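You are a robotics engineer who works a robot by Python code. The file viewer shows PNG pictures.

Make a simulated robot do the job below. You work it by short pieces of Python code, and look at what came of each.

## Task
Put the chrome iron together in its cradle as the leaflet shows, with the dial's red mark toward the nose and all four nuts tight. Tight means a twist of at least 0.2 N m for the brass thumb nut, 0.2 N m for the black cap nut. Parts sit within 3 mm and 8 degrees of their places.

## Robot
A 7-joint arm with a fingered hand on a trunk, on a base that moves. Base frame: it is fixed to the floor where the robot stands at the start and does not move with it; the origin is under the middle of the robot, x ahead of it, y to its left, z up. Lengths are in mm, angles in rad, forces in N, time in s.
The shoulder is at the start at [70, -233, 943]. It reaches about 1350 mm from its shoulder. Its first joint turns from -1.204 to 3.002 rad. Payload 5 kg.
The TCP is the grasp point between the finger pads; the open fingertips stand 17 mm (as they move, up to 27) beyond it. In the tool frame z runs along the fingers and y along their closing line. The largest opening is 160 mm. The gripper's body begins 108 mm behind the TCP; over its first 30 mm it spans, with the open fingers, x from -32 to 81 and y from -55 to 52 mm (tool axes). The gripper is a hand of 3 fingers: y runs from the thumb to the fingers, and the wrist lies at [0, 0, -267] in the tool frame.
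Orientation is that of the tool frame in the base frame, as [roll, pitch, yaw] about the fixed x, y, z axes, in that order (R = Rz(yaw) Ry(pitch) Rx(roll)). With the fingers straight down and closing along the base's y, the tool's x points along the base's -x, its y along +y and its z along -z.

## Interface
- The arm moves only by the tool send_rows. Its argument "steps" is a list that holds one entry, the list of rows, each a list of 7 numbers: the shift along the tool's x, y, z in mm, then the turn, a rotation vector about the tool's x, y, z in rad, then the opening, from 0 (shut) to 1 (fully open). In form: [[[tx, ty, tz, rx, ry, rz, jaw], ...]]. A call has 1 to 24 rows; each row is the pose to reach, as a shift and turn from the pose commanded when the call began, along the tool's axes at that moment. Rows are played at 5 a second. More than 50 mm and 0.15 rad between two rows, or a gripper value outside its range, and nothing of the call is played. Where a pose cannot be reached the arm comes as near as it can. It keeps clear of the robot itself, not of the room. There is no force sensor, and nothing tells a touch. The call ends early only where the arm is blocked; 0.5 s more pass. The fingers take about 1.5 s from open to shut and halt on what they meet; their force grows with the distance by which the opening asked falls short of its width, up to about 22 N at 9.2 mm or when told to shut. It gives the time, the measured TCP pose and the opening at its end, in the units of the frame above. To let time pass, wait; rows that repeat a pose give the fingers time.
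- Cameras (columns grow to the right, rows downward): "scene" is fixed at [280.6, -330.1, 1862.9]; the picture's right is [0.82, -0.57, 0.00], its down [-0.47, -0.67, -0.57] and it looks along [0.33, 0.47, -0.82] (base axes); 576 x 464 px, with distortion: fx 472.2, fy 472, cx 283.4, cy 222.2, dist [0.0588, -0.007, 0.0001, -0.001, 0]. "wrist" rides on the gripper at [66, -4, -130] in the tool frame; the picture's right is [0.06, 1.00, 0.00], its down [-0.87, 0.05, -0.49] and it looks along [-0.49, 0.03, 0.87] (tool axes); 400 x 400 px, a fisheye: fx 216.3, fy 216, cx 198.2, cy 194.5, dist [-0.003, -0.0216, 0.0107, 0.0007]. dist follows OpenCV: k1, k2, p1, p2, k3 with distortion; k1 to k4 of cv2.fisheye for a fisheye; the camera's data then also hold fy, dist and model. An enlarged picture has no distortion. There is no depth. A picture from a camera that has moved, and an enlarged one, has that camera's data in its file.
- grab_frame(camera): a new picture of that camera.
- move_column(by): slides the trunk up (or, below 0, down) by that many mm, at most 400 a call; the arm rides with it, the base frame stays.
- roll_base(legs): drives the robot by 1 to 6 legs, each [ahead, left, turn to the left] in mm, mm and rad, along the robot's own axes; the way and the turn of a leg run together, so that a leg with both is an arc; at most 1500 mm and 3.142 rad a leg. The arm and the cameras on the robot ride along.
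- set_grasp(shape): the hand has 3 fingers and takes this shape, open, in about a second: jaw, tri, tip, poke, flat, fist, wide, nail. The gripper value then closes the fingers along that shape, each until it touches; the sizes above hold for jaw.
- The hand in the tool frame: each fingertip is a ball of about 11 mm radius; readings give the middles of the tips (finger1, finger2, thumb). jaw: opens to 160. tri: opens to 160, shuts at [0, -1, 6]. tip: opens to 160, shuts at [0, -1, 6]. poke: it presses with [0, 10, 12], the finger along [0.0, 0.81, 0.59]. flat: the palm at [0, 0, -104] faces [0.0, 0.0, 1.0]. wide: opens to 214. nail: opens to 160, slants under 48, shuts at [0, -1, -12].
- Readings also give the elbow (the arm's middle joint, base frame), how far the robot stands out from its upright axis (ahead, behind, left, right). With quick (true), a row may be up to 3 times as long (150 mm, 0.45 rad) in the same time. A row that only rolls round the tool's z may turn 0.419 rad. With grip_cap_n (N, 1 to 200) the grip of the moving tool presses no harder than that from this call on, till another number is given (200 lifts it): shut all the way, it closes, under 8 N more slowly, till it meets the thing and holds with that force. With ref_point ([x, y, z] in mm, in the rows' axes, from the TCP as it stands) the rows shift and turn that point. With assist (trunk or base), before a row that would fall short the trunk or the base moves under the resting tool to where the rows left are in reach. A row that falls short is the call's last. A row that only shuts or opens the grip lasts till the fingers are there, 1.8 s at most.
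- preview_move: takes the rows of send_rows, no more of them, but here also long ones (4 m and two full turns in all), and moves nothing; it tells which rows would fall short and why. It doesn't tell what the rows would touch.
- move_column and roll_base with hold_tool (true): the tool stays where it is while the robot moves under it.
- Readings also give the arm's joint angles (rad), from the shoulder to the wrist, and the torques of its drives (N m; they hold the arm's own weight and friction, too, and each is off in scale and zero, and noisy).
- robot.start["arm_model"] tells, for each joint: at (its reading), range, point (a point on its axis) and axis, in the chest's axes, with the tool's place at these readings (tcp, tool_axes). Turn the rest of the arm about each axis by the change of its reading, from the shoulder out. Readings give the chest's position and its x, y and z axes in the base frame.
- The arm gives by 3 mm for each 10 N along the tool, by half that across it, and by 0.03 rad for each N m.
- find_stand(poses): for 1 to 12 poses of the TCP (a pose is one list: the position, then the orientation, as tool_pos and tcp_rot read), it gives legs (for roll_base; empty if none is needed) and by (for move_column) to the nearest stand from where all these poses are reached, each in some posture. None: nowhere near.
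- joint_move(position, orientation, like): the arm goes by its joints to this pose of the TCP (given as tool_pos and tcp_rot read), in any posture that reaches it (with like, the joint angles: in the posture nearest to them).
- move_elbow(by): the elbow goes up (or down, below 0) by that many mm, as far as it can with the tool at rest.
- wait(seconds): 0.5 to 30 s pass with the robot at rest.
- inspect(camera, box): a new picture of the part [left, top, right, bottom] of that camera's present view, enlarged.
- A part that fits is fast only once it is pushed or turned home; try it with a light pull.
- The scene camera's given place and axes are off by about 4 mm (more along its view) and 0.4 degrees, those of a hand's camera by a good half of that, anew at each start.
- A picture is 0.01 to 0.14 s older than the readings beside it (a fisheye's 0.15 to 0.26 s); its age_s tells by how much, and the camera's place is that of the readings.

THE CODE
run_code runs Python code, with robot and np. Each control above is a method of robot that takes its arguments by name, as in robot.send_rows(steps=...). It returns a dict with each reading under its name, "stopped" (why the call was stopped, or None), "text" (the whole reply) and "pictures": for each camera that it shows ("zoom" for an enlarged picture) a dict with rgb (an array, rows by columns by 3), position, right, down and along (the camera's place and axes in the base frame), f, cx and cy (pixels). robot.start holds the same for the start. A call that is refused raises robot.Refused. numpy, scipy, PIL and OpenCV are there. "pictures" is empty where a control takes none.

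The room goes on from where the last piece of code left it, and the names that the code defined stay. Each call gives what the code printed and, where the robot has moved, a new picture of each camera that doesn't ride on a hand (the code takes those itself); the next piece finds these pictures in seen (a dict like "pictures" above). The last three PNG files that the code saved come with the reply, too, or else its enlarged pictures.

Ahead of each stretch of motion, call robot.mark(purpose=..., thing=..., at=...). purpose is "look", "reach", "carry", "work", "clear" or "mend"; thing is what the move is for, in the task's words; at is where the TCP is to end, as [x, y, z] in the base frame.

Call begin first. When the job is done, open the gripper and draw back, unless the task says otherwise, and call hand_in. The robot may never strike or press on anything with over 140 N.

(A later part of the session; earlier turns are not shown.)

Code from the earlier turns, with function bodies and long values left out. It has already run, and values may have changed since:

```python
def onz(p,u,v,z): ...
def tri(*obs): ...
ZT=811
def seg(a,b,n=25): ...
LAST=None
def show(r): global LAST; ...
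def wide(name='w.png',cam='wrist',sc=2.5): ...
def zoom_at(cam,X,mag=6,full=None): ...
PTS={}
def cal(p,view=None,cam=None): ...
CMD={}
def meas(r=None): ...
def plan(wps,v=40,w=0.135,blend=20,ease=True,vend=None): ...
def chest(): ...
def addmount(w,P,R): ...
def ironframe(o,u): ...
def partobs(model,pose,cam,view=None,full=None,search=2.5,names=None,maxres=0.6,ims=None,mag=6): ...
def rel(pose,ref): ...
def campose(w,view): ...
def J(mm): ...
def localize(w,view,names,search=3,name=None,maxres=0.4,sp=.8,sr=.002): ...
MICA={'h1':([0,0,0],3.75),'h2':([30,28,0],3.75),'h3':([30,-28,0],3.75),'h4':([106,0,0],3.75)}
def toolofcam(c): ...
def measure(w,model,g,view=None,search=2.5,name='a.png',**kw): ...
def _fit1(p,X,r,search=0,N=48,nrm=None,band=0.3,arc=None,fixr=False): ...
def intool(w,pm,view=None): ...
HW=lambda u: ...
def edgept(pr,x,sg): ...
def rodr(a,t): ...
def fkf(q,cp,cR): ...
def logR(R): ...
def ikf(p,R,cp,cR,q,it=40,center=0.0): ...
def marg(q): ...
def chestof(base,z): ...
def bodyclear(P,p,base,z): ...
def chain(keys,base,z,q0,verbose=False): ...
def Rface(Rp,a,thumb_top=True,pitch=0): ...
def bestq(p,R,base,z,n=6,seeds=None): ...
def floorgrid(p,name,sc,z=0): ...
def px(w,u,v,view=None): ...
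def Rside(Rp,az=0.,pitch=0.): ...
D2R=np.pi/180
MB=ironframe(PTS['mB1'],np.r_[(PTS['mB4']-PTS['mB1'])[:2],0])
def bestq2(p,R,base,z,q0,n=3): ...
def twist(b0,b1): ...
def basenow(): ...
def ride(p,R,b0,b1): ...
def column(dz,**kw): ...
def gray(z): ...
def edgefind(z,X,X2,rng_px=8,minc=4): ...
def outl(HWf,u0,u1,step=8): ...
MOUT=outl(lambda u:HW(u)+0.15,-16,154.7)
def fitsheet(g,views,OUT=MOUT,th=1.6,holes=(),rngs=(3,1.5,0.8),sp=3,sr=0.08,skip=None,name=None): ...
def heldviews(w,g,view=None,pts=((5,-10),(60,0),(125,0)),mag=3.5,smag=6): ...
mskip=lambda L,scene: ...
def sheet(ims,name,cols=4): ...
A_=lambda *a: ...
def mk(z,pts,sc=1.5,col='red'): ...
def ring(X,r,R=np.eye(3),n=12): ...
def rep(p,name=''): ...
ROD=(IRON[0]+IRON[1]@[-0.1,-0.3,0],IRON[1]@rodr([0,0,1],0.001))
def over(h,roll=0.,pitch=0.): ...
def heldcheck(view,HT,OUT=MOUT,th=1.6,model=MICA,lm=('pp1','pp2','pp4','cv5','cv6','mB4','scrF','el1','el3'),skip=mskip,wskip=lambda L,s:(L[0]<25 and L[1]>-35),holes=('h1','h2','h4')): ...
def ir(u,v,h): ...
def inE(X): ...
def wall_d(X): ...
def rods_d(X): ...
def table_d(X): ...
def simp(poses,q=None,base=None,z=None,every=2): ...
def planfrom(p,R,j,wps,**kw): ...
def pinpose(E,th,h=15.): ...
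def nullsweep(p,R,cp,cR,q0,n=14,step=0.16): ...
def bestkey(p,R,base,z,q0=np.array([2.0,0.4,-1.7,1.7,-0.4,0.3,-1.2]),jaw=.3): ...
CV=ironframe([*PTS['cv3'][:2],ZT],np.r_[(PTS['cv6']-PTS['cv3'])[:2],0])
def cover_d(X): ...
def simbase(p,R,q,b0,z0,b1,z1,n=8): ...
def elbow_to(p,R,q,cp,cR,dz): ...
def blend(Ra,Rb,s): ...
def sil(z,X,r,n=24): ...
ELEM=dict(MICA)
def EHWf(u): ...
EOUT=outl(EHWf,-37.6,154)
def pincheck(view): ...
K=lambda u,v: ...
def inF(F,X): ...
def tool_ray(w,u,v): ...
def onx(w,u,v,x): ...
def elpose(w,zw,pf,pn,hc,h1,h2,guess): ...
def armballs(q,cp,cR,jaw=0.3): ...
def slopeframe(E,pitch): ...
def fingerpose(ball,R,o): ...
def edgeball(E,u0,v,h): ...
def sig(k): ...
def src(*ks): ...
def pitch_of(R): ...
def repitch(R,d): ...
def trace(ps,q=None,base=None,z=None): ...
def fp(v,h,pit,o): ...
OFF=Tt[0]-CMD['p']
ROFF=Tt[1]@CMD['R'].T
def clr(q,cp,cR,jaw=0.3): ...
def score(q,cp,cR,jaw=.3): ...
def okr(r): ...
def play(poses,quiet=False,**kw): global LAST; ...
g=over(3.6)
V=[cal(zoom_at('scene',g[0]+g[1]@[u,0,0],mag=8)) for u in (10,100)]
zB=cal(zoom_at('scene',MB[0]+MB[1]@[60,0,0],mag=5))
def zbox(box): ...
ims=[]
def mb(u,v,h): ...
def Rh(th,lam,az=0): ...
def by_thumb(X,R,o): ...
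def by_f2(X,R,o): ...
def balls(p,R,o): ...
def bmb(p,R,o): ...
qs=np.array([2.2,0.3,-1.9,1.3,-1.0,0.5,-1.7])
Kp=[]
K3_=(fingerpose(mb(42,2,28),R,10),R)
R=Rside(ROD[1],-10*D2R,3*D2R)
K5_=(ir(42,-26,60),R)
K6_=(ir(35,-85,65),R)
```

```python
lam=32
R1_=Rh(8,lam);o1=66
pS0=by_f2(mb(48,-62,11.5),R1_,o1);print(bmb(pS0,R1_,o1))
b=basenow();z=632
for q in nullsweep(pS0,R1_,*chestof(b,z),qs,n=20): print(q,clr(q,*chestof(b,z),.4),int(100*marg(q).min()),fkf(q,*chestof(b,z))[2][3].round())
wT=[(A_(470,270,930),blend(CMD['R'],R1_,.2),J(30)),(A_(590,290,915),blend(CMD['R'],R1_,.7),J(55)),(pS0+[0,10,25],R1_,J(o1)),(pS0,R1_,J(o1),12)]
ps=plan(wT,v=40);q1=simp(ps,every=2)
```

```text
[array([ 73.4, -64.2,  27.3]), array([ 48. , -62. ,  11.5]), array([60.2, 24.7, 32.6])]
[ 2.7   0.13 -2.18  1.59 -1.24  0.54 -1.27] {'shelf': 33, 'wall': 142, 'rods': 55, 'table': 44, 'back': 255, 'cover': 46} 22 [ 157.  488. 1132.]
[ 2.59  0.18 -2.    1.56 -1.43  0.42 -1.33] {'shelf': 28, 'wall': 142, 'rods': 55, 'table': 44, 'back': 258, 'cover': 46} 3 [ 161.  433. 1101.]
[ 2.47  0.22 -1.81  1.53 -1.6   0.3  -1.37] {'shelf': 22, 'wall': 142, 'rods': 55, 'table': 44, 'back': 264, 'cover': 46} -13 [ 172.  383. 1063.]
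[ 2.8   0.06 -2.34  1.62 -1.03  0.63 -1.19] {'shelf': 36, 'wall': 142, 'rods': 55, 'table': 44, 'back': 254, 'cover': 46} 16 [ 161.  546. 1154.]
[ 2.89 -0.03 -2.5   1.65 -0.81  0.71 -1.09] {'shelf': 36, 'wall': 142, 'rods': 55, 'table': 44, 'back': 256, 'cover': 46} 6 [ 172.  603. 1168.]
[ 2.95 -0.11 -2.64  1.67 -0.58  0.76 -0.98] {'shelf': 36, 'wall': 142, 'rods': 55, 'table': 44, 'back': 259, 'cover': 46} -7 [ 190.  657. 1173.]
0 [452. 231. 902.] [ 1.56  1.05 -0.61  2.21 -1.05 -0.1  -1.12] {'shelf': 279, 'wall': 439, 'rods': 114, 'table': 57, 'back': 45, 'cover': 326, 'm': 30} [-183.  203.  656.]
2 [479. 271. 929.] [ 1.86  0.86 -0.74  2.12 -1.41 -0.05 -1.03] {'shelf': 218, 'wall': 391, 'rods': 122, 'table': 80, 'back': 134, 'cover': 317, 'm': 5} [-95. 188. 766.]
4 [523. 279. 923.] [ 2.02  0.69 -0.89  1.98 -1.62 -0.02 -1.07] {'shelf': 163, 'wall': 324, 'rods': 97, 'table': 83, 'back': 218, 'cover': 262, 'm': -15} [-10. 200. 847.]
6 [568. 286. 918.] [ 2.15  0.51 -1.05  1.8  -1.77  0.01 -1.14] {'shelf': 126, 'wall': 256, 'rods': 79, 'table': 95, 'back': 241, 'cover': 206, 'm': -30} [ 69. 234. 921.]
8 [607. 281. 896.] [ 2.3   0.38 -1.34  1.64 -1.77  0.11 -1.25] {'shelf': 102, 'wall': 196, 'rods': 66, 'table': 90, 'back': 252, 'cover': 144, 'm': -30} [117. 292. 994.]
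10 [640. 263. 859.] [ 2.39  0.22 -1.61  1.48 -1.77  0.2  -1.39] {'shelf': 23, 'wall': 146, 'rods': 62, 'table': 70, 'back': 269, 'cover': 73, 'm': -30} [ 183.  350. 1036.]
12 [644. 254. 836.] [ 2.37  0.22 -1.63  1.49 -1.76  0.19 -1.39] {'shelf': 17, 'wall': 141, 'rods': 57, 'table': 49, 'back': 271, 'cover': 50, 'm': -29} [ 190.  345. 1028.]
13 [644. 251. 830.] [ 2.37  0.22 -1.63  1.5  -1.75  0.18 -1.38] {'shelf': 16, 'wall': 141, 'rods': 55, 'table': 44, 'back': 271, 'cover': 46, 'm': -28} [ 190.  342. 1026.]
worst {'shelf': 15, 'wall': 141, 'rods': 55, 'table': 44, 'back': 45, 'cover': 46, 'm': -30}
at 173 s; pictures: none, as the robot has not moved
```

```python
def cycle(base,z,q0,keys,verbose=False):
    cp,cR=chestof(base,z);q=q0;worst={};els=[]
    for (p0,R0),(p1,R1) in zip(keys[:-1],keys[1:]):
        for s in np.linspace(0,1,6)[1:]:
            q,e=ikf(p0*(1-s)+p1*s,blend(R0,R1,s),cp,cR,q,it=20);c=clr(q,cp,cR,.2);c['m']=int(100*marg(q).min()) if e<1 else -99
            for k in c: worst[k]=min(worst.get(k,999),c[k])
        els.append(fkf(q,cp,cR)[2][3].round())
        if verbose: print(q,c,els[-1])
    return worst,q,els
Rl=Rside(ROD[1],-10*D2R,3*D2R)
keys=[(pS0,R1_),(by_thumb(mb(42,54,18),Rh(0,lam),66),Rh(0,lam)),K3_,(K3_[0]+[-10,0,130],blend(K3_[1],Rl,.6)),(ir(42,-15,180),Rl),K5_,K6_]
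for base in ([202,910,-.98],[215,1020,-1.0],[300,1020,-1.15],[350,1050,-1.25],[400,1100,-1.3],[330,950,-1.2]):
    cp,cR=chestof(base,632);S=[q for q in nullsweep(pS0,R1_,cp,cR,qs,n=20,step=.1) if marg(q).min()>0.1]
    S=sorted(S,key=lambda q:fkf(q,cp,cR)[2][3][2])
    for q in S[:1]+S[len(S)//2:len(S)//2+1]:
        w,qe,els=cycle(base,632,q,keys);print(base,q,w,els[-1])
```

```text
[202, 910, -0.98] [ 2.63  0.16 -2.07  1.57 -1.36  0.47 -1.31] {'shelf': 11, 'wall': 112, 'rods': 4, 'table': 6, 'back': -72, 'cover': 16, 'm': 3} [-301.  294.  743.]
[202, 910, -0.98] [ 2.77  0.08 -2.28  1.61 -1.11  0.6  -1.22] {'shelf': 18, 'wall': 112, 'rods': 4, 'table': 6, 'back': -81, 'cover': 16, 'm': 19} [-309.  311.  775.]
[215, 1020, -1.0] [ 2.55  0.19 -2.12  1.41 -1.35  0.42 -1.5 ] {'shelf': 7, 'wall': 112, 'rods': 4, 'table': 6, 'back': -52, 'cover': 16, 'm': 3} [-270.  390.  738.]
[215, 1020, -1.0] [ 2.67  0.11 -2.34  1.46 -1.11  0.57 -1.4 ] {'shelf': 14, 'wall': 112, 'rods': 4, 'table': 6, 'back': -61, 'cover': 16, 'm': 17} [-278.  405.  773.]
[300, 1020, -1.15] [ 2.56  0.2  -2.04  1.5  -1.31  0.42 -1.52] {'shelf': 7, 'wall': 112, 'rods': 4, 'table': 6, 'back': -31, 'cover': 16, 'm': 7} [-244.  441.  734.]
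[300, 1020, -1.15] [ 2.69  0.13 -2.26  1.54 -1.07  0.55 -1.42] {'shelf': 13, 'wall': 112, 'rods': 4, 'table': 6, 'back': -40, 'cover': 16, 'm': 24} [-250.  458.  774.]
[350, 1050, -1.25] [ 2.54  0.19 -2.01  1.47 -1.29  0.41 -1.59] {'shelf': 5, 'wall': 112, 'rods': 4, 'table': 6, 'back': -2, 'cover': 16, 'm': 10} [-209.  489.  728.]
[350, 1050, -1.25] [ 2.66  0.13 -2.23  1.51 -1.05  0.54 -1.49] {'shelf': 12, 'wall': 112, 'rods': 4, 'table': 6, 'back': -11, 'cover': 16, 'm': 25} [-216.  507.  771.]
[400, 1100, -1.3] [ 2.5   0.22 -2.01  1.41 -1.27  0.4  -1.7 ] {'shelf': 3, 'wall': 112, 'rods': 4, 'table': 6, 'back': 42, 'cover': 16, 'm': 11} [-158.  541.  721.]
[400, 1100, -1.3] [ 2.62  0.15 -2.24  1.46 -1.04  0.54 -1.59] {'shelf': 10, 'wall': 112, 'rods': 4, 'table': 6, 'back': 32, 'cover': 16, 'm': 28} [-166.  558.  761.]
[330, 950, -1.2] [ 2.62  0.21 -1.96  1.65 -1.32  0.43 -1.41] {'shelf': 9, 'wall': 112, 'rods': 4, 'table': 6, 'back': -42, 'cover': 16, 'm': 7} [-258.  414.  733.]
[330, 950, -1.2] [ 2.76  0.14 -2.18  1.68 -1.07  0.55 -1.32] {'shelf': 15, 'wall': 112, 'rods': 4, 'table': 6, 'back': -51, 'cover': 16, 'm': 19} [-264.  433.  772.]
at 173 s; pictures: none, as the robot has not moved
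```

```python
def finger_caps(p,R,o):
    dip=np.interp(o,[0,40,88],[11+13.3,30.8+8.4,54.8+3.6]);pip=np.interp(o,[0,41,87,160],[51,64,72,69]);out=[]
    for sx in (15,-15):
        out.append(np.vstack([seg(p+R@A_(sx,o/2+10.8,6),p+R@A_(sx,dip,-17),9),seg(p+R@A_(sx,dip,-17),p+R@A_(sx,pip,-55),8)]))
    return out
def sheet_d(X,beta,sh=22.):
    L=np.array([inF(MB,x) for x in X]);h=X[:,2]-ZT;vf=sh+46.9
    s=(vf-L[:,1])*np.cos(beta)+h*np.sin(beta);n=-(vf-L[:,1])*np.sin(beta)+h*np.cos(beta)-.8
    ds=np.maximum(s-(46.9+EHWf(L[:,0])),0);return np.hypot(ds,np.maximum(abs(n)-.8,0)),ds,n
def rest(p,R,o):
    out=[]
    for C in finger_caps(p,R,o):
        r=None
        for be in np.arange(60,18,-.5):
            d,ds,n=sheet_d(C,be*D2R);i=np.argmin(d)
            if d[i]<10.4: r=(float(be),int(np.degrees(np.arctan2(-n[i],ds[i])+0)));break
        if r is None: d,ds,n=sheet_d(C,18.7*D2R);r=('gap',round(float(d.min()-10.4),1))
        out.append(r)
    return out
AZ=-10
def f2pose(u,v,h,th,lam,o,az=AZ): R=Rh(th,lam,az);return (by_f2(mb(u,v,h),R,o),R,J(o))
PUSH0=f2pose(50,-63,13.8,8,34,58);PUSH1=f2pose(50,-34.2,13.8,8,34,58)
PRE=f2pose(13,-37,14,3,34,68);PRESS=f2pose(13,-37,14,-5.5,34,68)
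IN1=f2pose(13.8,-27.5,14,-6,34,58.5)
RO=[f2pose(14,-24,14.2,6,30,48),f2pose(14,-19,14.5,20,20,38),f2pose(14,-13,14.8,33,9,30),f2pose(14,-7,17,43,0,26),f2pose(14,2,27,46,0,18),f2pose(14,3,28,46,0,0)]
q=np.array([2.77,0.08,-2.28,1.61,-1.11,0.6,-1.22]);cp,cR=chestof(basenow(),632)
for p,R,j in [PUSH0,PUSH1,PRE,PRESS,IN1]+RO:
    q,e=ikf(p,R,cp,cR,q);print(*bmb(p,R,j*160),rest(p,R,j*160),list(clr(q,cp,cR,j).values()),int(100*marg(q).min()))
```

```text
[ 74.1 -69.6  30.5] [ 50.  -63.   13.8] [75.4 12.5 34.2] [('gap', 43.9), ('gap', 36.4)] [26, 145, 60, 45, 263, 48] 20
[ 74.1 -40.8  30.5] [ 50.  -34.2  13.8] [75.4 41.3 34.2] [('gap', 15.1), ('gap', 9.0)] [18, 116, 78, 45, 272, 34] 22
[ 37.3 -42.2  30.8] [ 13. -37.  14.] [40.4 49.8 28. ] [('gap', 12.0), ('gap', 10.2)] [28, 107, 109, 48, 278, 24] 15
[ 37.8 -39.7  30.7] [ 13. -37.  14.] [40.5 50.8 14.5] [('gap', 9.6), ('gap', 8.4)] [34, 82, 114, 44, 293, 6] 4
[ 38.6 -30.1  30.7] [ 13.8 -27.5  14. ] [39.7 51.  14.7] [(18.5, 17), (19.0, 32)] [34, 74, 118, 44, 296, 6] 2
[ 39.3 -30.1  29.2] [ 14.  -24.   14.2] [38.4 42.3 30. ] [(18.5, 25), (19.0, 46)] [16, 111, 107, 48, 273, 31] 21
[ 41.2 -27.4  24.2] [ 14.  -19.   14.5] [37.1 32.8 41. ] [(19.0, 59), (19.5, 56)] [34, 135, 92, 41, 246, 58] 26
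[ 42.7 -20.7  18.8] [ 14.  -13.   14.8] [35.8 26.3 46.4] [(19.0, 73), (19.5, 73)] [97, 158, 56, 31, 224, 78] 33
[ 43.5 -12.2  17. ] [14. -7. 17.] [34.9 24.9 51.1] [(19.5, 84), (20.5, 90)] [146, 173, 29, 22, 210, 90] 42
[43.5 -3.2 27. ] [14.  2. 27.] [33.6 26.6 57.1] [(28.0, 90), (30.0, 90)] [151, 173, 31, 27, 207, 96] 42
[43.5 -2.2 28. ] [14.  3. 28.] [31.4 15.3 45.1] [(29.0, 90), (31.0, 90)] [158, 182, 25, 26, 202, 95] 42
at 173 s; pictures: none, as the robot has not moved
```

```python
PRE=f2pose(13,-37,14,3,34,71);PRESS=f2pose(13,-37,14,-4.4,34,71);IN1=f2pose(13.8,-27.5,14,-4.9,34,61.5)
HOV=f2pose(42,-66,40,8,34,58)
S=[q for q in nullsweep(HOV[0],HOV[1],cp,cR,q,n=20,step=.05)]
for q0 in sorted(S,key=lambda q:q[2])[::2]:
    w,qe,els=cycle(basenow(),632,q0,[k[:2] for k in [HOV,PUSH0,PUSH1,PRE,PRESS,IN1]+RO]);print(q0,int(100*marg(q0).min()),w)
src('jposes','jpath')
```

```text
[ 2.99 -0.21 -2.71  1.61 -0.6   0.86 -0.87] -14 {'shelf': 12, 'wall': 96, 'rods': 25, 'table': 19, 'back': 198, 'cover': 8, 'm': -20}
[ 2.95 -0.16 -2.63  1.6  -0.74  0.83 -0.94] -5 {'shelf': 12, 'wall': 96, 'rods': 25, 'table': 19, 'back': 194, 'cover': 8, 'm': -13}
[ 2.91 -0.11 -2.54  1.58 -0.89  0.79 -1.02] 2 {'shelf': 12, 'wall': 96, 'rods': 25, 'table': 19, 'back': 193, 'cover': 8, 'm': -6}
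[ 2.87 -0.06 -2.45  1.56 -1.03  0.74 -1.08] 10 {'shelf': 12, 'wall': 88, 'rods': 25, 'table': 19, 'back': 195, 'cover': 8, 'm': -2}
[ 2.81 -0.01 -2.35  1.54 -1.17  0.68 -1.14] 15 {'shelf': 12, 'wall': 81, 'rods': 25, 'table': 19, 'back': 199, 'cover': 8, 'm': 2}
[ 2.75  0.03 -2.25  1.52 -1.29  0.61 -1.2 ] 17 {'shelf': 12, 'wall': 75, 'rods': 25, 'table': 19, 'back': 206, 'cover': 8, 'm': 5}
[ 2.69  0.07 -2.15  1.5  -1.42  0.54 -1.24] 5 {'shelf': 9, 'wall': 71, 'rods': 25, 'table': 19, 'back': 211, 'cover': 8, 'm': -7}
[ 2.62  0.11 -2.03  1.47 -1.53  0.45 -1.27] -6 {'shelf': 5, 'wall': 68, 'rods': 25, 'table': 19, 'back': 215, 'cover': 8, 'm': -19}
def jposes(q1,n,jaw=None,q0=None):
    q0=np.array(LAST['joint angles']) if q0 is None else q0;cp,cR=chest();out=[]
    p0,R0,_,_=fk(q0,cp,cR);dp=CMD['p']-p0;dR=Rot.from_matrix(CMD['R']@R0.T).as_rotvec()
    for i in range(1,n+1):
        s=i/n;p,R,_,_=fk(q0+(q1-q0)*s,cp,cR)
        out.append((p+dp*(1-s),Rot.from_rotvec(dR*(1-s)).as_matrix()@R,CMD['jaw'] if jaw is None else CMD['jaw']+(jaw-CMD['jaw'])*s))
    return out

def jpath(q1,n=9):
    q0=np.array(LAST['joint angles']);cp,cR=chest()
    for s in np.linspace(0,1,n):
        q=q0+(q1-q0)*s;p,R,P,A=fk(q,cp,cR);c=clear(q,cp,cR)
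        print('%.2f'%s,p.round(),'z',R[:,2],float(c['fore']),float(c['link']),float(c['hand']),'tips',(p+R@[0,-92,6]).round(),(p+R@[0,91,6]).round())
at 173 s; pictures: none, as the robot has not moved
```

```python
AZ=-8
def f2pose(u,v,h,th,lam,o,az=None): R=Rh(th,lam,AZ if az is None else az);return (by_f2(mb(u,v,h),R,o),R,J(o))
HOV=f2pose(44,-66,36,7,36,58)
PUSH0=f2pose(50,-63,13.9,7,36,58);PUSH1=f2pose(50,-34.0,13.9,7,36,58)
PRE=f2pose(16,-37,14,3,35,70);PRESS=f2pose(16,-37,14,-4.8,34,70);IN1=f2pose(16.8,-27.7,14,-5.3,34,60.8)
RO=[f2pose(17,-24.5,14.2,6,34,48),f2pose(17,-19.5,14.5,20,25,38),f2pose(17,-13,14.8,33,11,30),f2pose(17,-7,17,43,0,26),f2pose(17,2,27,46,0,18),f2pose(17,3,28,46,0,0)]
qH=ikf(HOV[0],HOV[1],cp,cR,np.array([2.76,0.02,-2.27,1.53,-1.25,0.62,-1.19]))[0];print(qH)
q=qH
for p,R,j in [PUSH0,PUSH1,PRE,PRESS,IN1]+RO:
    q,e=ikf(p,R,cp,cR,q);print(*bmb(p,R,j*160),rest(p,R,j*160),list(clr(q,cp,cR,j).values()),int(100*marg(q).min()))
print(cycle(basenow(),632,qH,[k[:2] for k in [HOV,PUSH0,PUSH1,PRE,PRESS,IN1]+RO])[0])
q0=np.array(LAST['joint angles'])
for s in np.linspace(0,1,9):
    q=q0+(qH-q0)*s;p,R,P,A=fkf(q,cp,cR);print(p.round(),P[3].round(),clr(q,cp,cR))
```

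```text
[ 2.77  0.02 -2.28  1.55 -1.25  0.6  -1.2 ]
[ 73.7 -68.5  31.5] [ 50.  -63.   13.9] [72.4 13.6 33.4] [('gap', 42.7), ('gap', 36.3)] [32, 144, 61, 44, 263, 46] 21
[ 73.7 -39.5  31.5] [ 50.  -34.   13.9] [72.4 42.6 33.4] [('gap', 13.8), ('gap', 8.8)] [26, 115, 80, 44, 272, 31] 22
[ 40.2 -41.3  31.2] [ 16. -37.  14.] [40.4 52.7 28.3] [('gap', 11.3), ('gap', 10.3)] [31, 105, 107, 47, 277, 23] 18
[ 40.8 -39.1  30.8] [ 16. -37.  14.] [40.7 53.7 15.5] [('gap', 9.1), ('gap', 8.6)] [33, 89, 111, 46, 290, 8] 8
[ 41.6 -29.6  30.8] [ 16.8 -27.7  14. ] [40.3 53.9 15.5] [(19.0, 21), (18.5, 27)] [33, 82, 115, 45, 293, 7] 7
[ 41.4 -29.7  30.9] [ 17.  -24.5  14.2] [38.4 42.6 30.8] [(19.0, 20), ('gap', 0.3)] [28, 111, 107, 46, 272, 29] 20
[ 43.3 -27.6  26.5] [ 17.  -19.5  14.5] [37.7 32.8 42.2] [(20.0, 54), (19.0, 54)] [37, 134, 93, 40, 247, 57] 26
[ 45.7 -20.2  19.6] [ 17.  -13.   14.8] [37.3 26.8 46.8] [(19.5, 74), (19.5, 73)] [97, 158, 58, 31, 224, 78] 35
[ 46.7 -11.2  17. ] [17. -7. 17.] [36.7 25.6 51.1] [(19.5, 88), (20.5, 90)] [147, 172, 30, 22, 211, 90] 44
[46.7 -2.2 27. ] [17.  2. 27.] [35.7 27.3 57.1] [(28.5, 90), (30.0, 90)] [151, 173, 31, 27, 209, 95] 45
[46.7 -1.2 28. ] [17.  3. 28.] [34.  15.9 45.1] [(29.5, 90), (31.0, 90)] [158, 182, 25, 26, 204, 94] 45
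{'shelf': 19, 'wall': 82, 'rods': 25, 'table': 19, 'back': 204, 'cover': 8, 'm': 7}
[451. 230. 899.] [-200.  217.  637.] {'shelf': 282, 'wall': 444, 'rods': 118, 'table': 47, 'back': 29, 'cover': 325}
[536. 267. 873.] [-127.  190.  682.] {'shelf': 220, 'wall': 348, 'rods': 61, 'table': 5, 'back': 101, 'cover': 251}
[609. 312. 841.] [-57. 181. 745.] {'shelf': 195, 'wall': 260, 'rods': 29, 'table': -13, 'back': 172, 'cover': 163}
[664. 350. 804.] [  7. 193. 819.] {'shelf': 210, 'wall': 186, 'rods': 62, 'table': -15, 'back': 222, 'cover': 95}
[699. 370. 768.] [ 63. 227. 899.] {'shelf': 166, 'wall': 133, 'rods': 116, 'table': -15, 'back': 237, 'cover': 66}
[712. 365. 743.] [109. 283. 978.] {'shelf': 110, 'wall': 103, 'rods': 147, 'table': -15, 'back': 248, 'cover': 59}
[705. 335. 743.] [ 144.  357. 1049.] {'shelf': 70, 'wall': 95, 'rods': 136, 'table': -15, 'back': 256, 'cover': 35}
[679. 291. 778.] [ 169.  446. 1107.] {'shelf': 48, 'wall': 111, 'rods': 103, 'table': -6, 'back': 260, 'cover': 0}
[635. 251. 854.] [ 187.  547. 1149.] {'shelf': 15, 'wall': 148, 'rods': 65, 'table': 66, 'back': 262, 'cover': 66}
at 173 s; pictures: none, as the robot has not moved
```

```python
q0=np.array(LAST['joint angles'])
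for sB,pM in ((.25,A_(540,290,935)),(.35,A_(570,290,930)),(.3,A_(600,290,930))):
    RM=blend(CMD['R'],HOV[1],sB)
    ps=plan([(A_(475,250,920),blend(CMD['R'],HOV[1],.08),J(25)),(pM,RM,J(40))],v=45)
    q1=simp(ps,every=0);e0=fkf(q1,cp,cR)[2][3];print(sB,q1,e0.round())
    # posture needed here: run the second leg backwards
    ps2=planfrom(pM,RM,J(40),[(A_(630,268,890),blend(RM,HOV[1],.75),J(55)),HOV+(20,)],v=40)
    qb=qH
    for p,R,j in ps2[::-1]+[(pM,RM,0)]: qb=ikf(p,R,cp,cR,qb)[0]
    e1=fkf(qb,cp,cR)[2][3];print(' need',qb,e1.round(),e1[2]-e0[2]);q2=elbow_to(pM,RM,q1,cp,cR,e1[2]-e0[2]);print(' ',q2);_=simp(ps2,q2,every=0)
```

```text
worst {'shelf': 158, 'wall': 325, 'rods': 91, 'table': 54, 'back': 53, 'cover': 259, 'm': 0}
0.25 [ 1.93  0.73 -0.82  2.08 -1.47 -0.14 -0.95] [-21. 194. 811.]
 need [ 2.76  0.84 -2.    2.12 -0.7   0.05 -0.81] [-192.  367.  998.] 186.48497910334345
  [ 2.76  0.84 -2.    2.12 -0.7   0.05 -0.81]
worst {'shelf': 15, 'wall': 147, 'rods': 65, 'table': 66, 'back': 46, 'cover': 65, 'm': 15}
worst {'shelf': 130, 'wall': 283, 'rods': 80, 'table': 54, 'back': 53, 'cover': 235, 'm': -11}
0.35 [ 2.01  0.62 -0.91  1.98 -1.58 -0.13 -0.96] [ 28. 206. 855.]
 need [ 2.77  0.71 -2.01  2.04 -0.78  0.12 -0.81] [-139.  387. 1044.] 189.48740973913982
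  [ 2.77  0.72 -2.    2.04 -0.78  0.12 -0.81]
worst {'shelf': 15, 'wall': 147, 'rods': 65, 'table': 66, 'back': 96, 'cover': 65, 'm': 15}
worst {'shelf': 116, 'wall': 259, 'rods': 67, 'table': 53, 'back': 48, 'cover': 203, 'm': -4}
0.3 [ 1.97  0.61 -0.9   1.98 -1.51 -0.2  -0.96] [ 41. 199. 838.]
 need [ 2.72  0.7  -1.99  2.03 -0.72  0.06 -0.79] [-123.  372. 1039.] 200.27603866484446
  [ 2.72  0.7  -1.99  2.03 -0.72  0.06 -0.79]
worst {'shelf': 15, 'wall': 147, 'rods': 65, 'table': 66, 'back': 111, 'cover': 65, 'm': 15}
at 173 s; pictures: none, as the robot has not moved
```

```python
HOV=f2pose(49,-66,22,7,36,58)
robot.mark(purpose='reach',thing='mica sheet',at=[float(x) for x in HOV[0]])
pM=A_(600,290,932);RM=blend(CMD['R'],HOV[1],.24)
ps=plan([(A_(478,252,922),blend(CMD['R'],HOV[1],.06),J(25)),(pM,RM,J(40))],v=45)
q1=simp(ps,every=0)
r=play(ps)
ps2=plan([(A_(622,272,880),blend(RM,HOV[1],.75),J(55)),HOV+(16,)],v=40)
qb=ikf(HOV[0],HOV[1],cp,cR,qH)[0]
for p,R,j in ps2[::-1]+[(pM,RM,0)]: qb=ikf(p,R,cp,cR,qb)[0]
dz=fkf(qb,cp,cR)[2][3][2]-fkf(np.array(LAST['joint angles']),*chest())[2][3][2];print('elbow by',dz)
r=show(robot.move_elbow(by=float(dz)))
_=simp(ps2,every=1)
w71=wide('w.png')
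```

```text
worst {'shelf': 120, 'wall': 266, 'rods': 66, 'table': 52, 'back': 46, 'cover': 200, 'm': 3}
t 175.1 pos [605.5, 292.1, 929.5] rot [-1.946, -0.179, -1.856] open 39.4 stopped None
  q [ 2.    0.68 -0.99  2.03 -1.34 -0.2  -0.94] elbow [-0.8, 198.4, 837.8] base [202.1, 910.0, -0.978] chest z 631.7 shelf: 365.0 298.0 196.0
  err [ 5.5  2.1 -2.5] [-0.18  0.11  0.14] {'shelf': 116, 'wall': 262, 'rods': 73, 'table': 74, 'back': 222, 'cover': 197}
elbow by 182.57509692447525
t 178.0 pos [605.4, 292.1, 929.1] rot [-1.946, -0.178, -1.858] open 39.2 stopped None
  q [ 2.68  0.73 -1.94  2.07 -0.69 -0.02 -0.78] elbow [-128.6, 349.7, 1021.2] base [206.4, 906.2, -0.982] chest z 631.3 shelf: 368.0 298.0 198.0
0 [602. 289. 928.] [ 2.7   0.71 -1.95  2.04 -0.73  0.03 -0.79] {'shelf': 118, 'wall': 259, 'rods': 69, 'table': 75, 'back': 99, 'cover': 200, 'm': 27} [-123.  355. 1028.]
1 [605. 286. 920.] [ 2.72  0.64 -1.97  1.99 -0.81  0.11 -0.8 ] {'shelf': 117, 'wall': 245, 'rods': 68, 'table': 75, 'back': 122, 'cover': 199, 'm': 24} [ -98.  373. 1053.]
2 [608. 283. 912.] [ 2.75  0.57 -1.99  1.94 -0.88  0.18 -0.83] {'shelf': 119, 'wall': 232, 'rods': 68, 'table': 75, 'back': 147, 'cover': 187, 'm': 22} [ -70.  393. 1077.]
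3 [612. 280. 905.] [ 2.76  0.49 -2.02  1.89 -0.95  0.25 -0.86] {'shelf': 124, 'wall': 218, 'rods': 68, 'table': 75, 'back': 176, 'cover': 171, 'm': 20} [ -38.  414. 1098.]
4 [615. 278. 897.] [ 2.78  0.41 -2.04  1.83 -1.02  0.32 -0.9 ] {'shelf': 119, 'wall': 204, 'rods': 69, 'table': 76, 'back': 208, 'cover': 155, 'm': 19} [  -4.  436. 1116.]
5 [618. 275. 889.] [ 2.78  0.33 -2.08  1.77 -1.09  0.39 -0.96] {'shelf': 102, 'wall': 191, 'rods': 69, 'table': 76, 'back': 219, 'cover': 137, 'm': 18} [  34.  460. 1131.]
6 [622. 272. 881.] [ 2.79  0.24 -2.12  1.71 -1.15  0.46 -1.02] {'shelf': 72, 'wall': 178, 'rods': 70, 'table': 75, 'back': 230, 'cover': 119, 'm': 17} [  74.  483. 1142.]
7 [625. 265. 870.] [ 2.78  0.18 -2.15  1.67 -1.19  0.49 -1.07] {'shelf': 51, 'wall': 168, 'rods': 67, 'table': 70, 'back': 239, 'cover': 101, 'm': 18} [ 106.  497. 1145.]
8 [629. 257. 858.] [ 2.77  0.12 -2.19  1.63 -1.23  0.52 -1.11] {'shelf': 36, 'wall': 159, 'rods': 64, 'table': 63, 'back': 248, 'cover': 82, 'm': 19} [ 137.  508. 1146.]
9 [633. 250. 846.] [ 2.76  0.06 -2.22  1.59 -1.26  0.55 -1.16] {'shelf': 28, 'wall': 151, 'rods': 61, 'table': 56, 'back': 257, 'cover': 63, 'm': 20} [ 169.  519. 1143.]
10 [635. 246. 840.] [ 2.75  0.03 -2.24  1.56 -1.28  0.56 -1.19] {'shelf': 27, 'wall': 147, 'rods': 60, 'table': 52, 'back': 262, 'cover': 54, 'm': 18} [ 186.  525. 1141.]
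worst {'shelf': 27, 'wall': 147, 'rods': 60, 'table': 52, 'back': 99, 'cover': 54, 'm': 17}
at 178 s; pictures: scene, w.png
```

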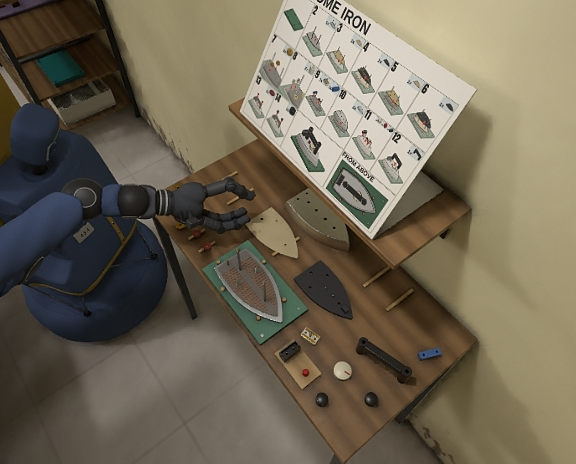

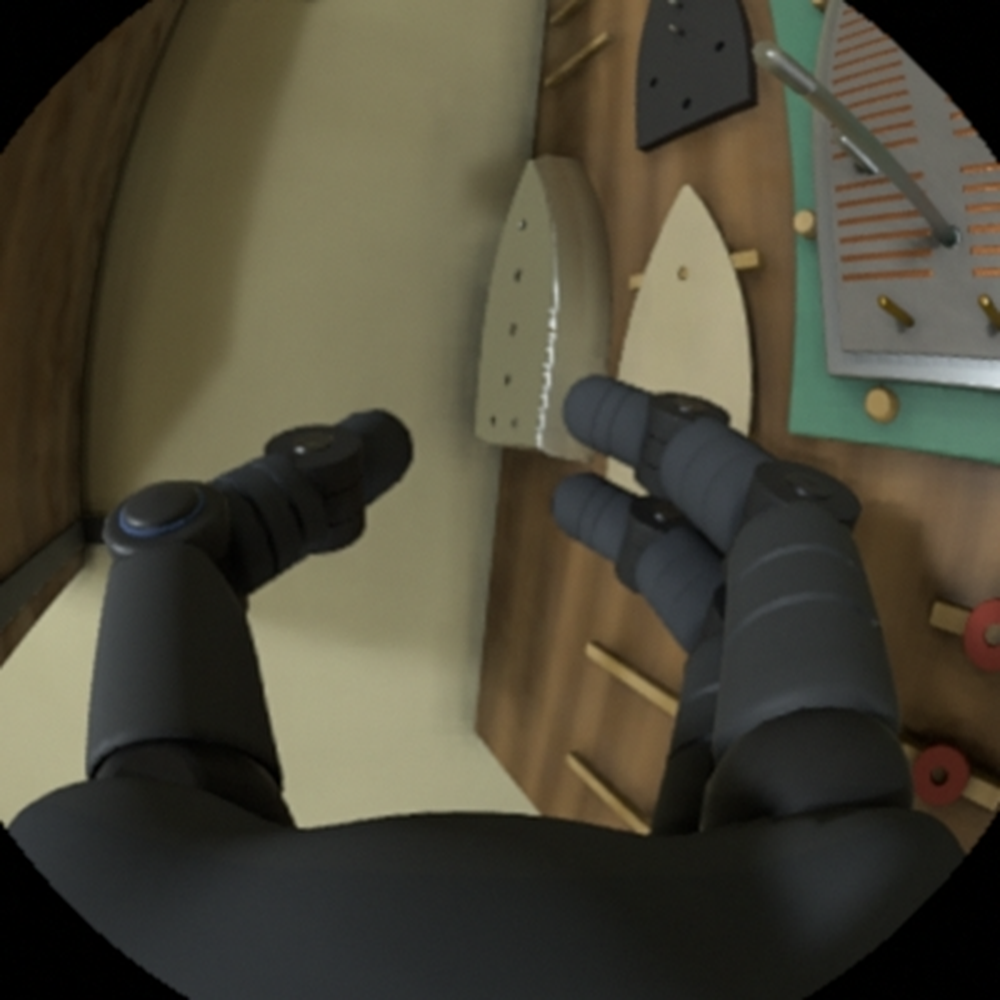

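```python
addmount(w71,*meas())
localize(w71,'v71',['pp1','pp2','pp3','mB4','cv3','cv4','cv5','cv6','wash1','wash2'],search=5,maxres=.6,sp=3,sr=.005)
Tt=toolofcam(campose(w71,'v71'));print('true-cmd',Tt[0]-CMD['p'],np.degrees(logR(Tt[1]@CMD['R'].T)))
X,e=tri(px(w71,790,431,'v71'),(zB,(295+.5)/2-.5,(524+.5)/2-.5));print('cradle corner',X,e,inF(MB,X),X[2]-ZT,PTS['scrF'])
for u,v in ((400,641),(520,781),(600,877)): print(inF(MB,onz(zB,(u+.5)/2-.5,(v+.5)/2-.5,X[2])))
print('peg',inF(MB,tri(px(w71,804,221,'v71'),(zB,(451+.5)/2-.5,(738+.5)/2-.5))[0]))
```

```text
loc v71 ['pp1', 'pp2', 'pp3', 'mB4', 'cv3', 'cv4', 'cv5', 'cv6'] res [0.1 0.2 0.1 0.1 0.1 0.2 0.3 0.4] world corr [-0.29  0.39 -0.01] [-0.14 -0.04 -0.03] sd [0.62 0.51 0.31]
true-cmd [ 4.89  4.23 -2.59] [-0.22  0.04 -0.07]
cradle corner [594.13 272.33 810.69] [0.14, 0.14] [ 34.1 -69.    1.4] 11.069560576553613 [589.92  38.54 811.75]
[ 80.4 -68.1   1.4]
[133.  -68.5   1.4]
[167.6 -69.1   1.4]
peg [115.6 -77.3   8.9]
at 178 s; pictures: 961_zoom.png, 962_zoom.png, 963_zoom.png
```

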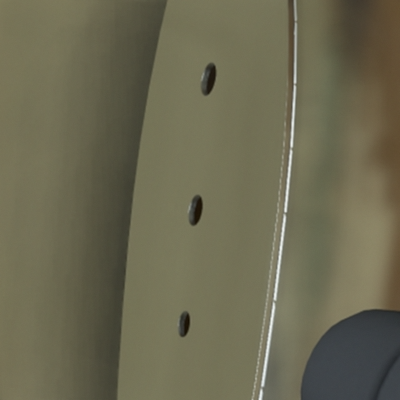

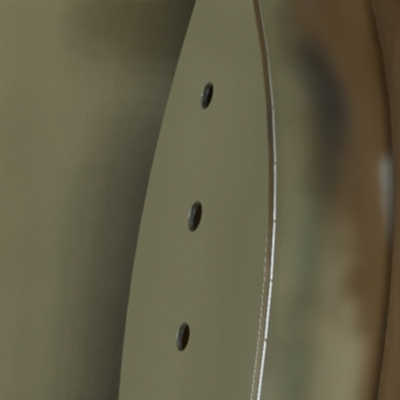

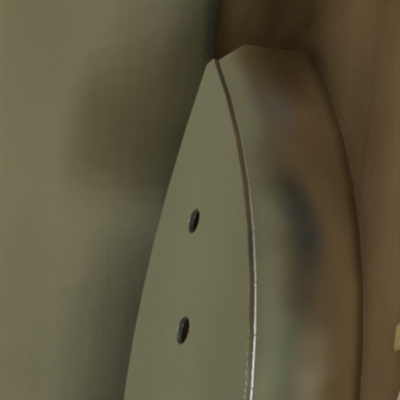

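```python
HOV=f2pose(72,-55,31,7,37,58)
ps2=plan([(A_(624,258,885),blend(RM,HOV[1],.72),J(55)),(HOV[0]-[1,0,0],HOV[1],HOV[2],16)],v=40)
q=simp(ps2,every=0)
for p,R,j in [f2pose(73,-54,13.9,7,37,58),f2pose(61,-29,13.9,7,37,58)]:
    q,e=ikf(p,R,*chest(),q);print(*bmb(p,R,j*160),list(clr(q,*chest(),j).values()),int(100*marg(q).min()))
print([int(clr(ikf(p,R,*chest(),q)[0],*chest())['shelf']) for p,R,j in ps2])
```

```text
worst {'shelf': 9, 'wall': 137, 'rods': 49, 'table': 61, 'back': 99, 'cover': 54, 'm': 18}
[ 96.4 -59.5  31.9] [ 73.  -54.   13.9] [95.3 22.6 33.5] [20, 135, 51, 43, 267, 38] 19
[ 84.4 -34.5  31.9] [ 61.  -29.   13.9] [83.3 47.6 33.5] [24, 110, 78, 43, 274, 29] 18
[117, 116, 117, 122, 117, 98, 68, 46, 28, 14, 9]
at 178 s; pictures: none, as the robot has not moved
```

```python
for th,lam_ in ((7,37),(3,38),(3,42),(7,42),(3,46)):
    H=f2pose(72,-55,29,th,lam_,58);qq=ikf(H[0],H[1],*chest(),q)[0];print(th,lam_,*bmb(H[0],H[1],58),clr(qq,*chest(),.36),int(100*marg(qq).min()))
HOV=f2pose(72,-55,29,3,43,58)
ps2=plan([(A_(624,258,880),blend(RM,HOV[1],.72),J(55)),(HOV[0]-[1,0,0],HOV[1],HOV[2],16)],v=40)
q=simp(ps2,every=0)
```

```text
7 37 [ 95.4 -60.5  47. ] [ 72. -55.  29.] [94.3 21.6 48.6] {'shelf': 10, 'wall': 136, 'rods': 50, 'table': 59, 'back': 267, 'cover': 52} 18
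3 38 [ 95.3 -59.2  47.5] [ 72. -55.  29.] [94.3 22.8 43.3] {'shelf': 12, 'wall': 131, 'rods': 54, 'table': 60, 'back': 273, 'cover': 43} 15
3 42 [ 93.9 -59.1  49.1] [ 72. -55.  29.] [93.5 22.9 44. ] {'shelf': 29, 'wall': 130, 'rods': 58, 'table': 57, 'back': 274, 'cover': 41} 15
7 42 [ 93.7 -60.5  49. ] [ 72. -55.  29.] [93.4 21.7 49.6] {'shelf': 30, 'wall': 135, 'rods': 55, 'table': 55, 'back': 268, 'cover': 50} 18
3 46 [ 92.5 -59.   50.6] [ 72. -55.  29.] [92.8 23.  44.7] {'shelf': 45, 'wall': 130, 'rods': 61, 'table': 54, 'back': 275, 'cover': 39} 15
worst {'shelf': 29, 'wall': 131, 'rods': 55, 'table': 57, 'back': 100, 'cover': 41, 'm': 14}
at 178 s; pictures: none, as the robot has not moved
```

```python
def where(view,lm,name='w.png',search=4,dbg=None):
    global OFF,ROFF,Tt
    w=wide(name);addmount(w,*meas())
    localize(w,view,list(lm),search=search,maxres=.6,sp=3,sr=.005,name=dbg or 'dbg.png')
    Tt=toolofcam(campose(w,view));OFF=Tt[0]-CMD['p'];ROFF=Tt[1]@CMD['R'].T
    print('true-cmd',OFF,np.degrees(logR(ROFF)));return w
def tips(): return [Tt[0]+Tt[1]@np.array(L) for L in LAST['fingertips']]
def fix(k): return (k[0]-OFF,ROFF.T@k[1])+tuple(k[2:])
r=play(ps2+[ps2[-1]]*2)
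w72=where('v72',['pp1','pp2','pp3','pp4','cv3','cv4','cv5','cv6','mB4','scrF'])
print([np.round(inF(MB,X)+[0,0,9.65],1) for X in tips()],LAST['fingertips'])
```

```text
t 180.9 pos [651.1, 227.8, 845.2] rot [-3.076, -0.75, -1.706] open 56.5 stopped None
  q [ 2.73 -0.05 -2.29  1.51 -1.34  0.5  -1.25] elbow [235.6, 551.1, 1133.9] base [206.5, 906.3, -0.982] chest z 632.0 shelf: 104.0 77.0 81.0
  err [ 3.9   2.93 -0.1 ] [-0.01  0.25 -0.08] {'shelf': 34, 'wall': 130, 'rods': 64, 'table': 59, 'back': 277, 'cover': 42}
loc v72 ['pp1', 'pp2', 'pp3', 'pp4', 'cv5', 'cv6', 'mB4', 'scrF'] res [0.2 0.2 0.2 0.1 0.2 0.2 0.2 0.7] world corr [-2.87 -1.68  0.22] [ 0.34 -0.36  0.06] sd [0.33 0.27 0.3 ]
true-cmd [ 2.96  2.5  -0.93] [ 0.28 -0.   -0.12]
[array([ 91.3, -56.5,  48.4]), array([ 70.2, -51.8,  27.2]), array([91.6, 24.2, 43.8])] [[15.1, 39.2, 6.1], [-15.2, 38.7, 7.1], [0.9, -40.4, 5.1]]
at 181 s; pictures: scene, w.png, dbg.png
```

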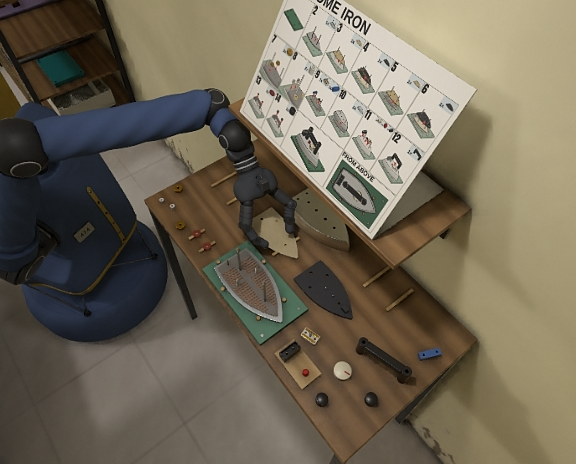

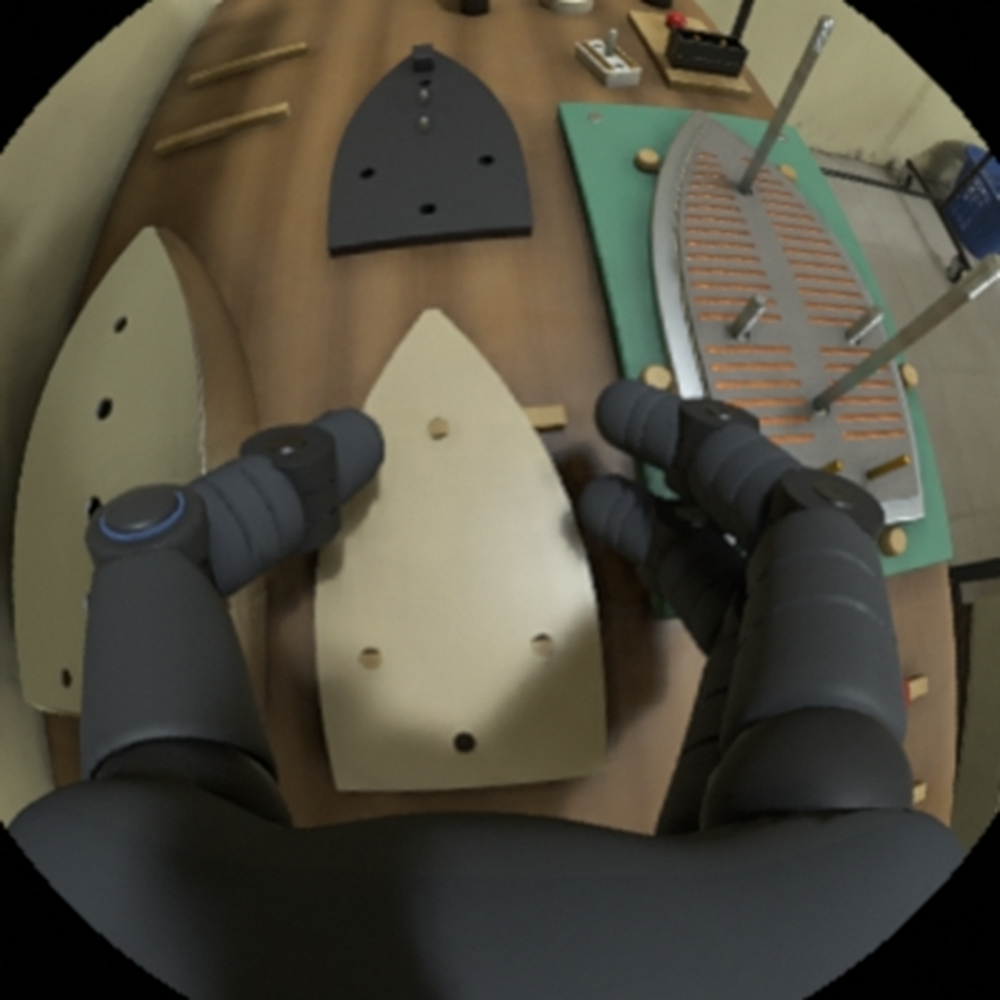

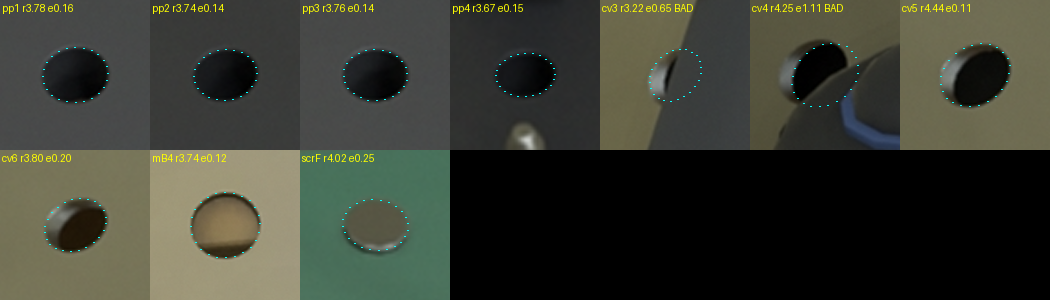

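```python
fc=cal(w72,'v72');PP=ironframe(PTS['pp1'],PTS['pp4']-PTS['pp1'])
ZP72=[cal(zoom_at('wrist',X,mag=m,full=fc),'v72') for X,m in ((PP[0]+PP[1]@[75,0,6],10),(A_(567,-33,812),10),(A_(507,-45,820),7))]
robot.mark(purpose='work',thing='mica sheet',at=[float(x) for x in PRE[0]])
wp=[fix(f2pose(73,-54.6,21,3,43,58))+(5,),fix(f2pose(73,-54.3,14.3,3,43,58))+(5,),fix(f2pose(61,-29.2,14.3,3.5,41,58))+(6,),fix(f2pose(61,-29.2,14.3,3.5,41,58))+(6,),fix(f2pose(54,-37.5,14.3,3.5,39,62))+(10,),fix(f2pose(16,-37.5,14.5,3,35,70))+(14,)]
ps=plan(wp,v=10);print(len(ps));q=simp(ps,every=0)
r=play(ps+[ps[-1]])
w73=where('v73',['pp1','pp2','pp3','pp4','cv4','cv5','cv6','scrF'])
g=(MB[0]+MB[1]@[-11.5,22.5,0],MB[1])
B1=measure(w73,MICA,g,'v73',search=5,sp=5,sr=.02);print(rel(B1,MB))
print([np.round(inF(MB,X)+[0,0,9.65],1) for X in tips()],LAST['fingertips'])
```

```text
13
worst {'shelf': 30, 'wall': 109, 'rods': 55, 'table': 43, 'back': 275, 'cover': 22, 'm': 11}
t 184.2 pos [667.8, 269.0, 837.9] rot [-3.099, -0.651, -1.646] open 68.1 stopped None
  q [ 2.73 -0.06 -2.24  1.49 -1.34  0.6  -1.28] elbow [235.3, 550.2, 1138.0] base [206.5, 906.1, -0.982] chest z 631.5 shelf: 117.0 75.0 75.0
  err [ 2.06 -7.69  6.96] [-1.97  1.22  2.05] {'shelf': 29, 'wall': 112, 'rods': 99, 'table': 55, 'back': 277, 'cover': 30}
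loc v73 ['pp1', 'pp2', 'pp3', 'pp4', 'cv4', 'cv5', 'cv6', 'scrF'] res [0.3 0.1 0.3 0.1 0.3 0.2 0.3 0.6] world corr [-1.24 -0.72 -0.29] [ 0.2  -0.17 -0.18] sd [0.63 0.33 0.37]
true-cmd [ 1.74 -8.98  5.23] [-1.87  1.1   1.83]
fit n 4 res [0.2 0.2 0.2 0.1] sd [0.06 0.05 0.26] [0.29 0.76 0.07]
(array([-8.35, 22.89, -0.42]), array([ 0.32, -0.11, -1.65]))
[array([ 53.5, -42.3,  38.6]), array([ 30. , -35.8,  21.2]), array([51. , 50.1, 34.2])] [[14.8, 44.9, 6.7], [-14.9, 41.5, 6.0], [0.5, -46.6, 5.5]]
at 184 s; pictures: scene, w.png, dbg.png, a.png
```

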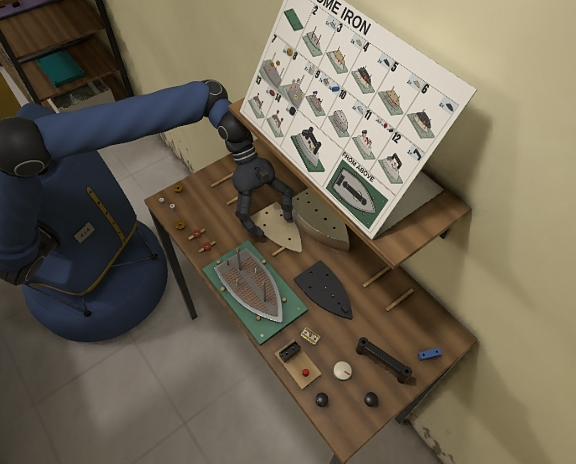

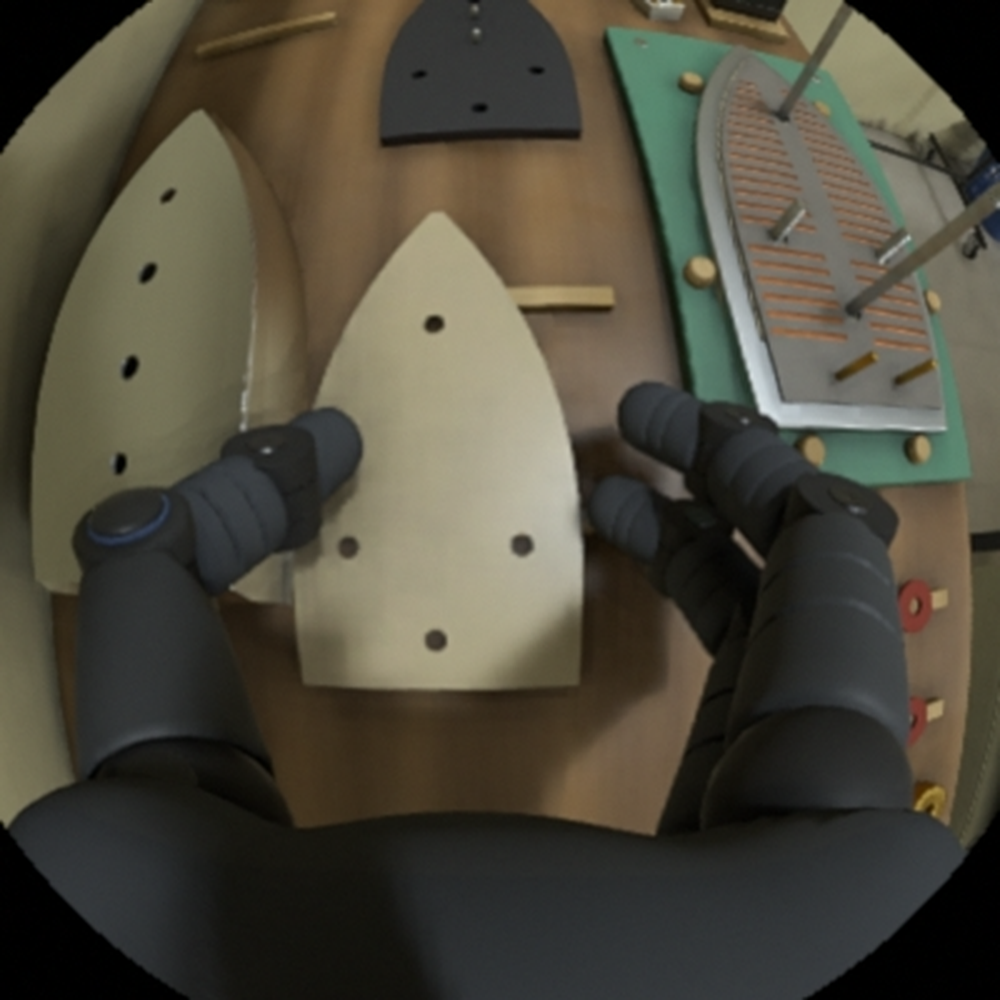

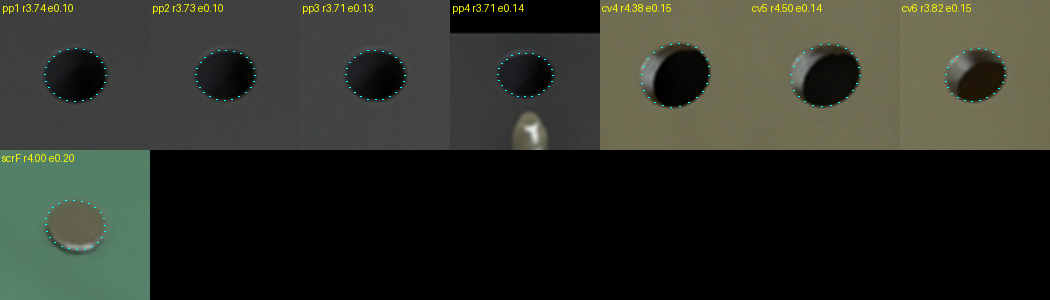

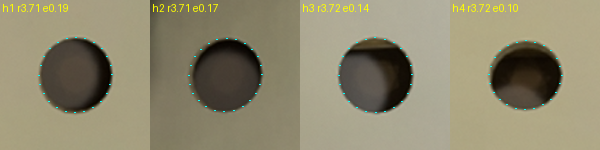

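```python
Tt=toolofcam(campose(w72,'v72'));OFF=A_(2.6,1.5,-0.5);ROFF=np.eye(3)
robot.mark(purpose='mend',thing='mica sheet',at=[float(x) for x in PRE[0]])
wp=[fix(f2pose(26,-37.5,23.5,3,35,70))+(8,),fix(f2pose(13,-37.5,22.5,3,35,70))+(8,),fix(f2pose(13,-37.5,15,1,34.5,70))+(6,)]
ps=plan(wp,v=10);q=simp(ps,every=0)
r=play(ps+[ps[-1]]*2)
w74=where('v74',['pp1','pp2','pp3','pp4','cv4','cv5','cv6','scrF'])
B1=measure(w74,MICA,B1,'v74',search=2,sp=5,sr=.02);print(rel(B1,MB))
print([np.round(inF(MB,X)+[0,0,9.65],1) for X in tips()],LAST['fingertips'])
```

```text
worst {'shelf': 20, 'wall': 106, 'rods': 97, 'table': 50, 'back': 277, 'cover': 21, 'm': 9}
t 185.9 pos [669.7, 282.4, 829.8] rot [-3.126, -0.599, -1.67] open 70.0 stopped None
  q [ 2.75 -0.1  -2.29  1.46 -1.31  0.7  -1.26] elbow [250.6, 571.7, 1136.5] base [206.4, 906.2, -0.982] chest z 632.3 shelf: 121.0 74.0 74.0
  err [3.24 1.88 0.44] [ 0.2   0.25 -0.07] {'shelf': 27, 'wall': 107, 'rods': 112, 'table': 53, 'back': 282, 'cover': 24}
loc v74 ['pp1', 'pp2', 'pp3', 'cv4', 'cv5', 'cv6', 'scrF'] res [0.3 0.1 0.4 0.2 0.2 0.3 0.6] world corr [-1.08 -0.02  0.14] [-0.05 -0.05  0.05] sd [0.71 0.47 0.57]
true-cmd [ 3.29  1.7  -0.46] [ 0.14  0.2  -0.1 ]
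fit n 4 res [0.  0.1 0.1 0.1] sd [0.05 0.05 0.24] [0.26 0.72 0.07]
(array([-8.29, 22.98, -0.48]), array([ 0.41, -0.04, -1.7 ]))
[array([ 37.6, -39.7,  31.4]), array([ 12.8, -36.3,  15.2]), array([38.1, 52.8, 25.6])] [[14.8, 44.9, 6.7], [-15.0, 45.3, 6.1], [0.5, -46.6, 5.5]]
at 186 s; pictures: scene, w.png, dbg.png, a.png
```

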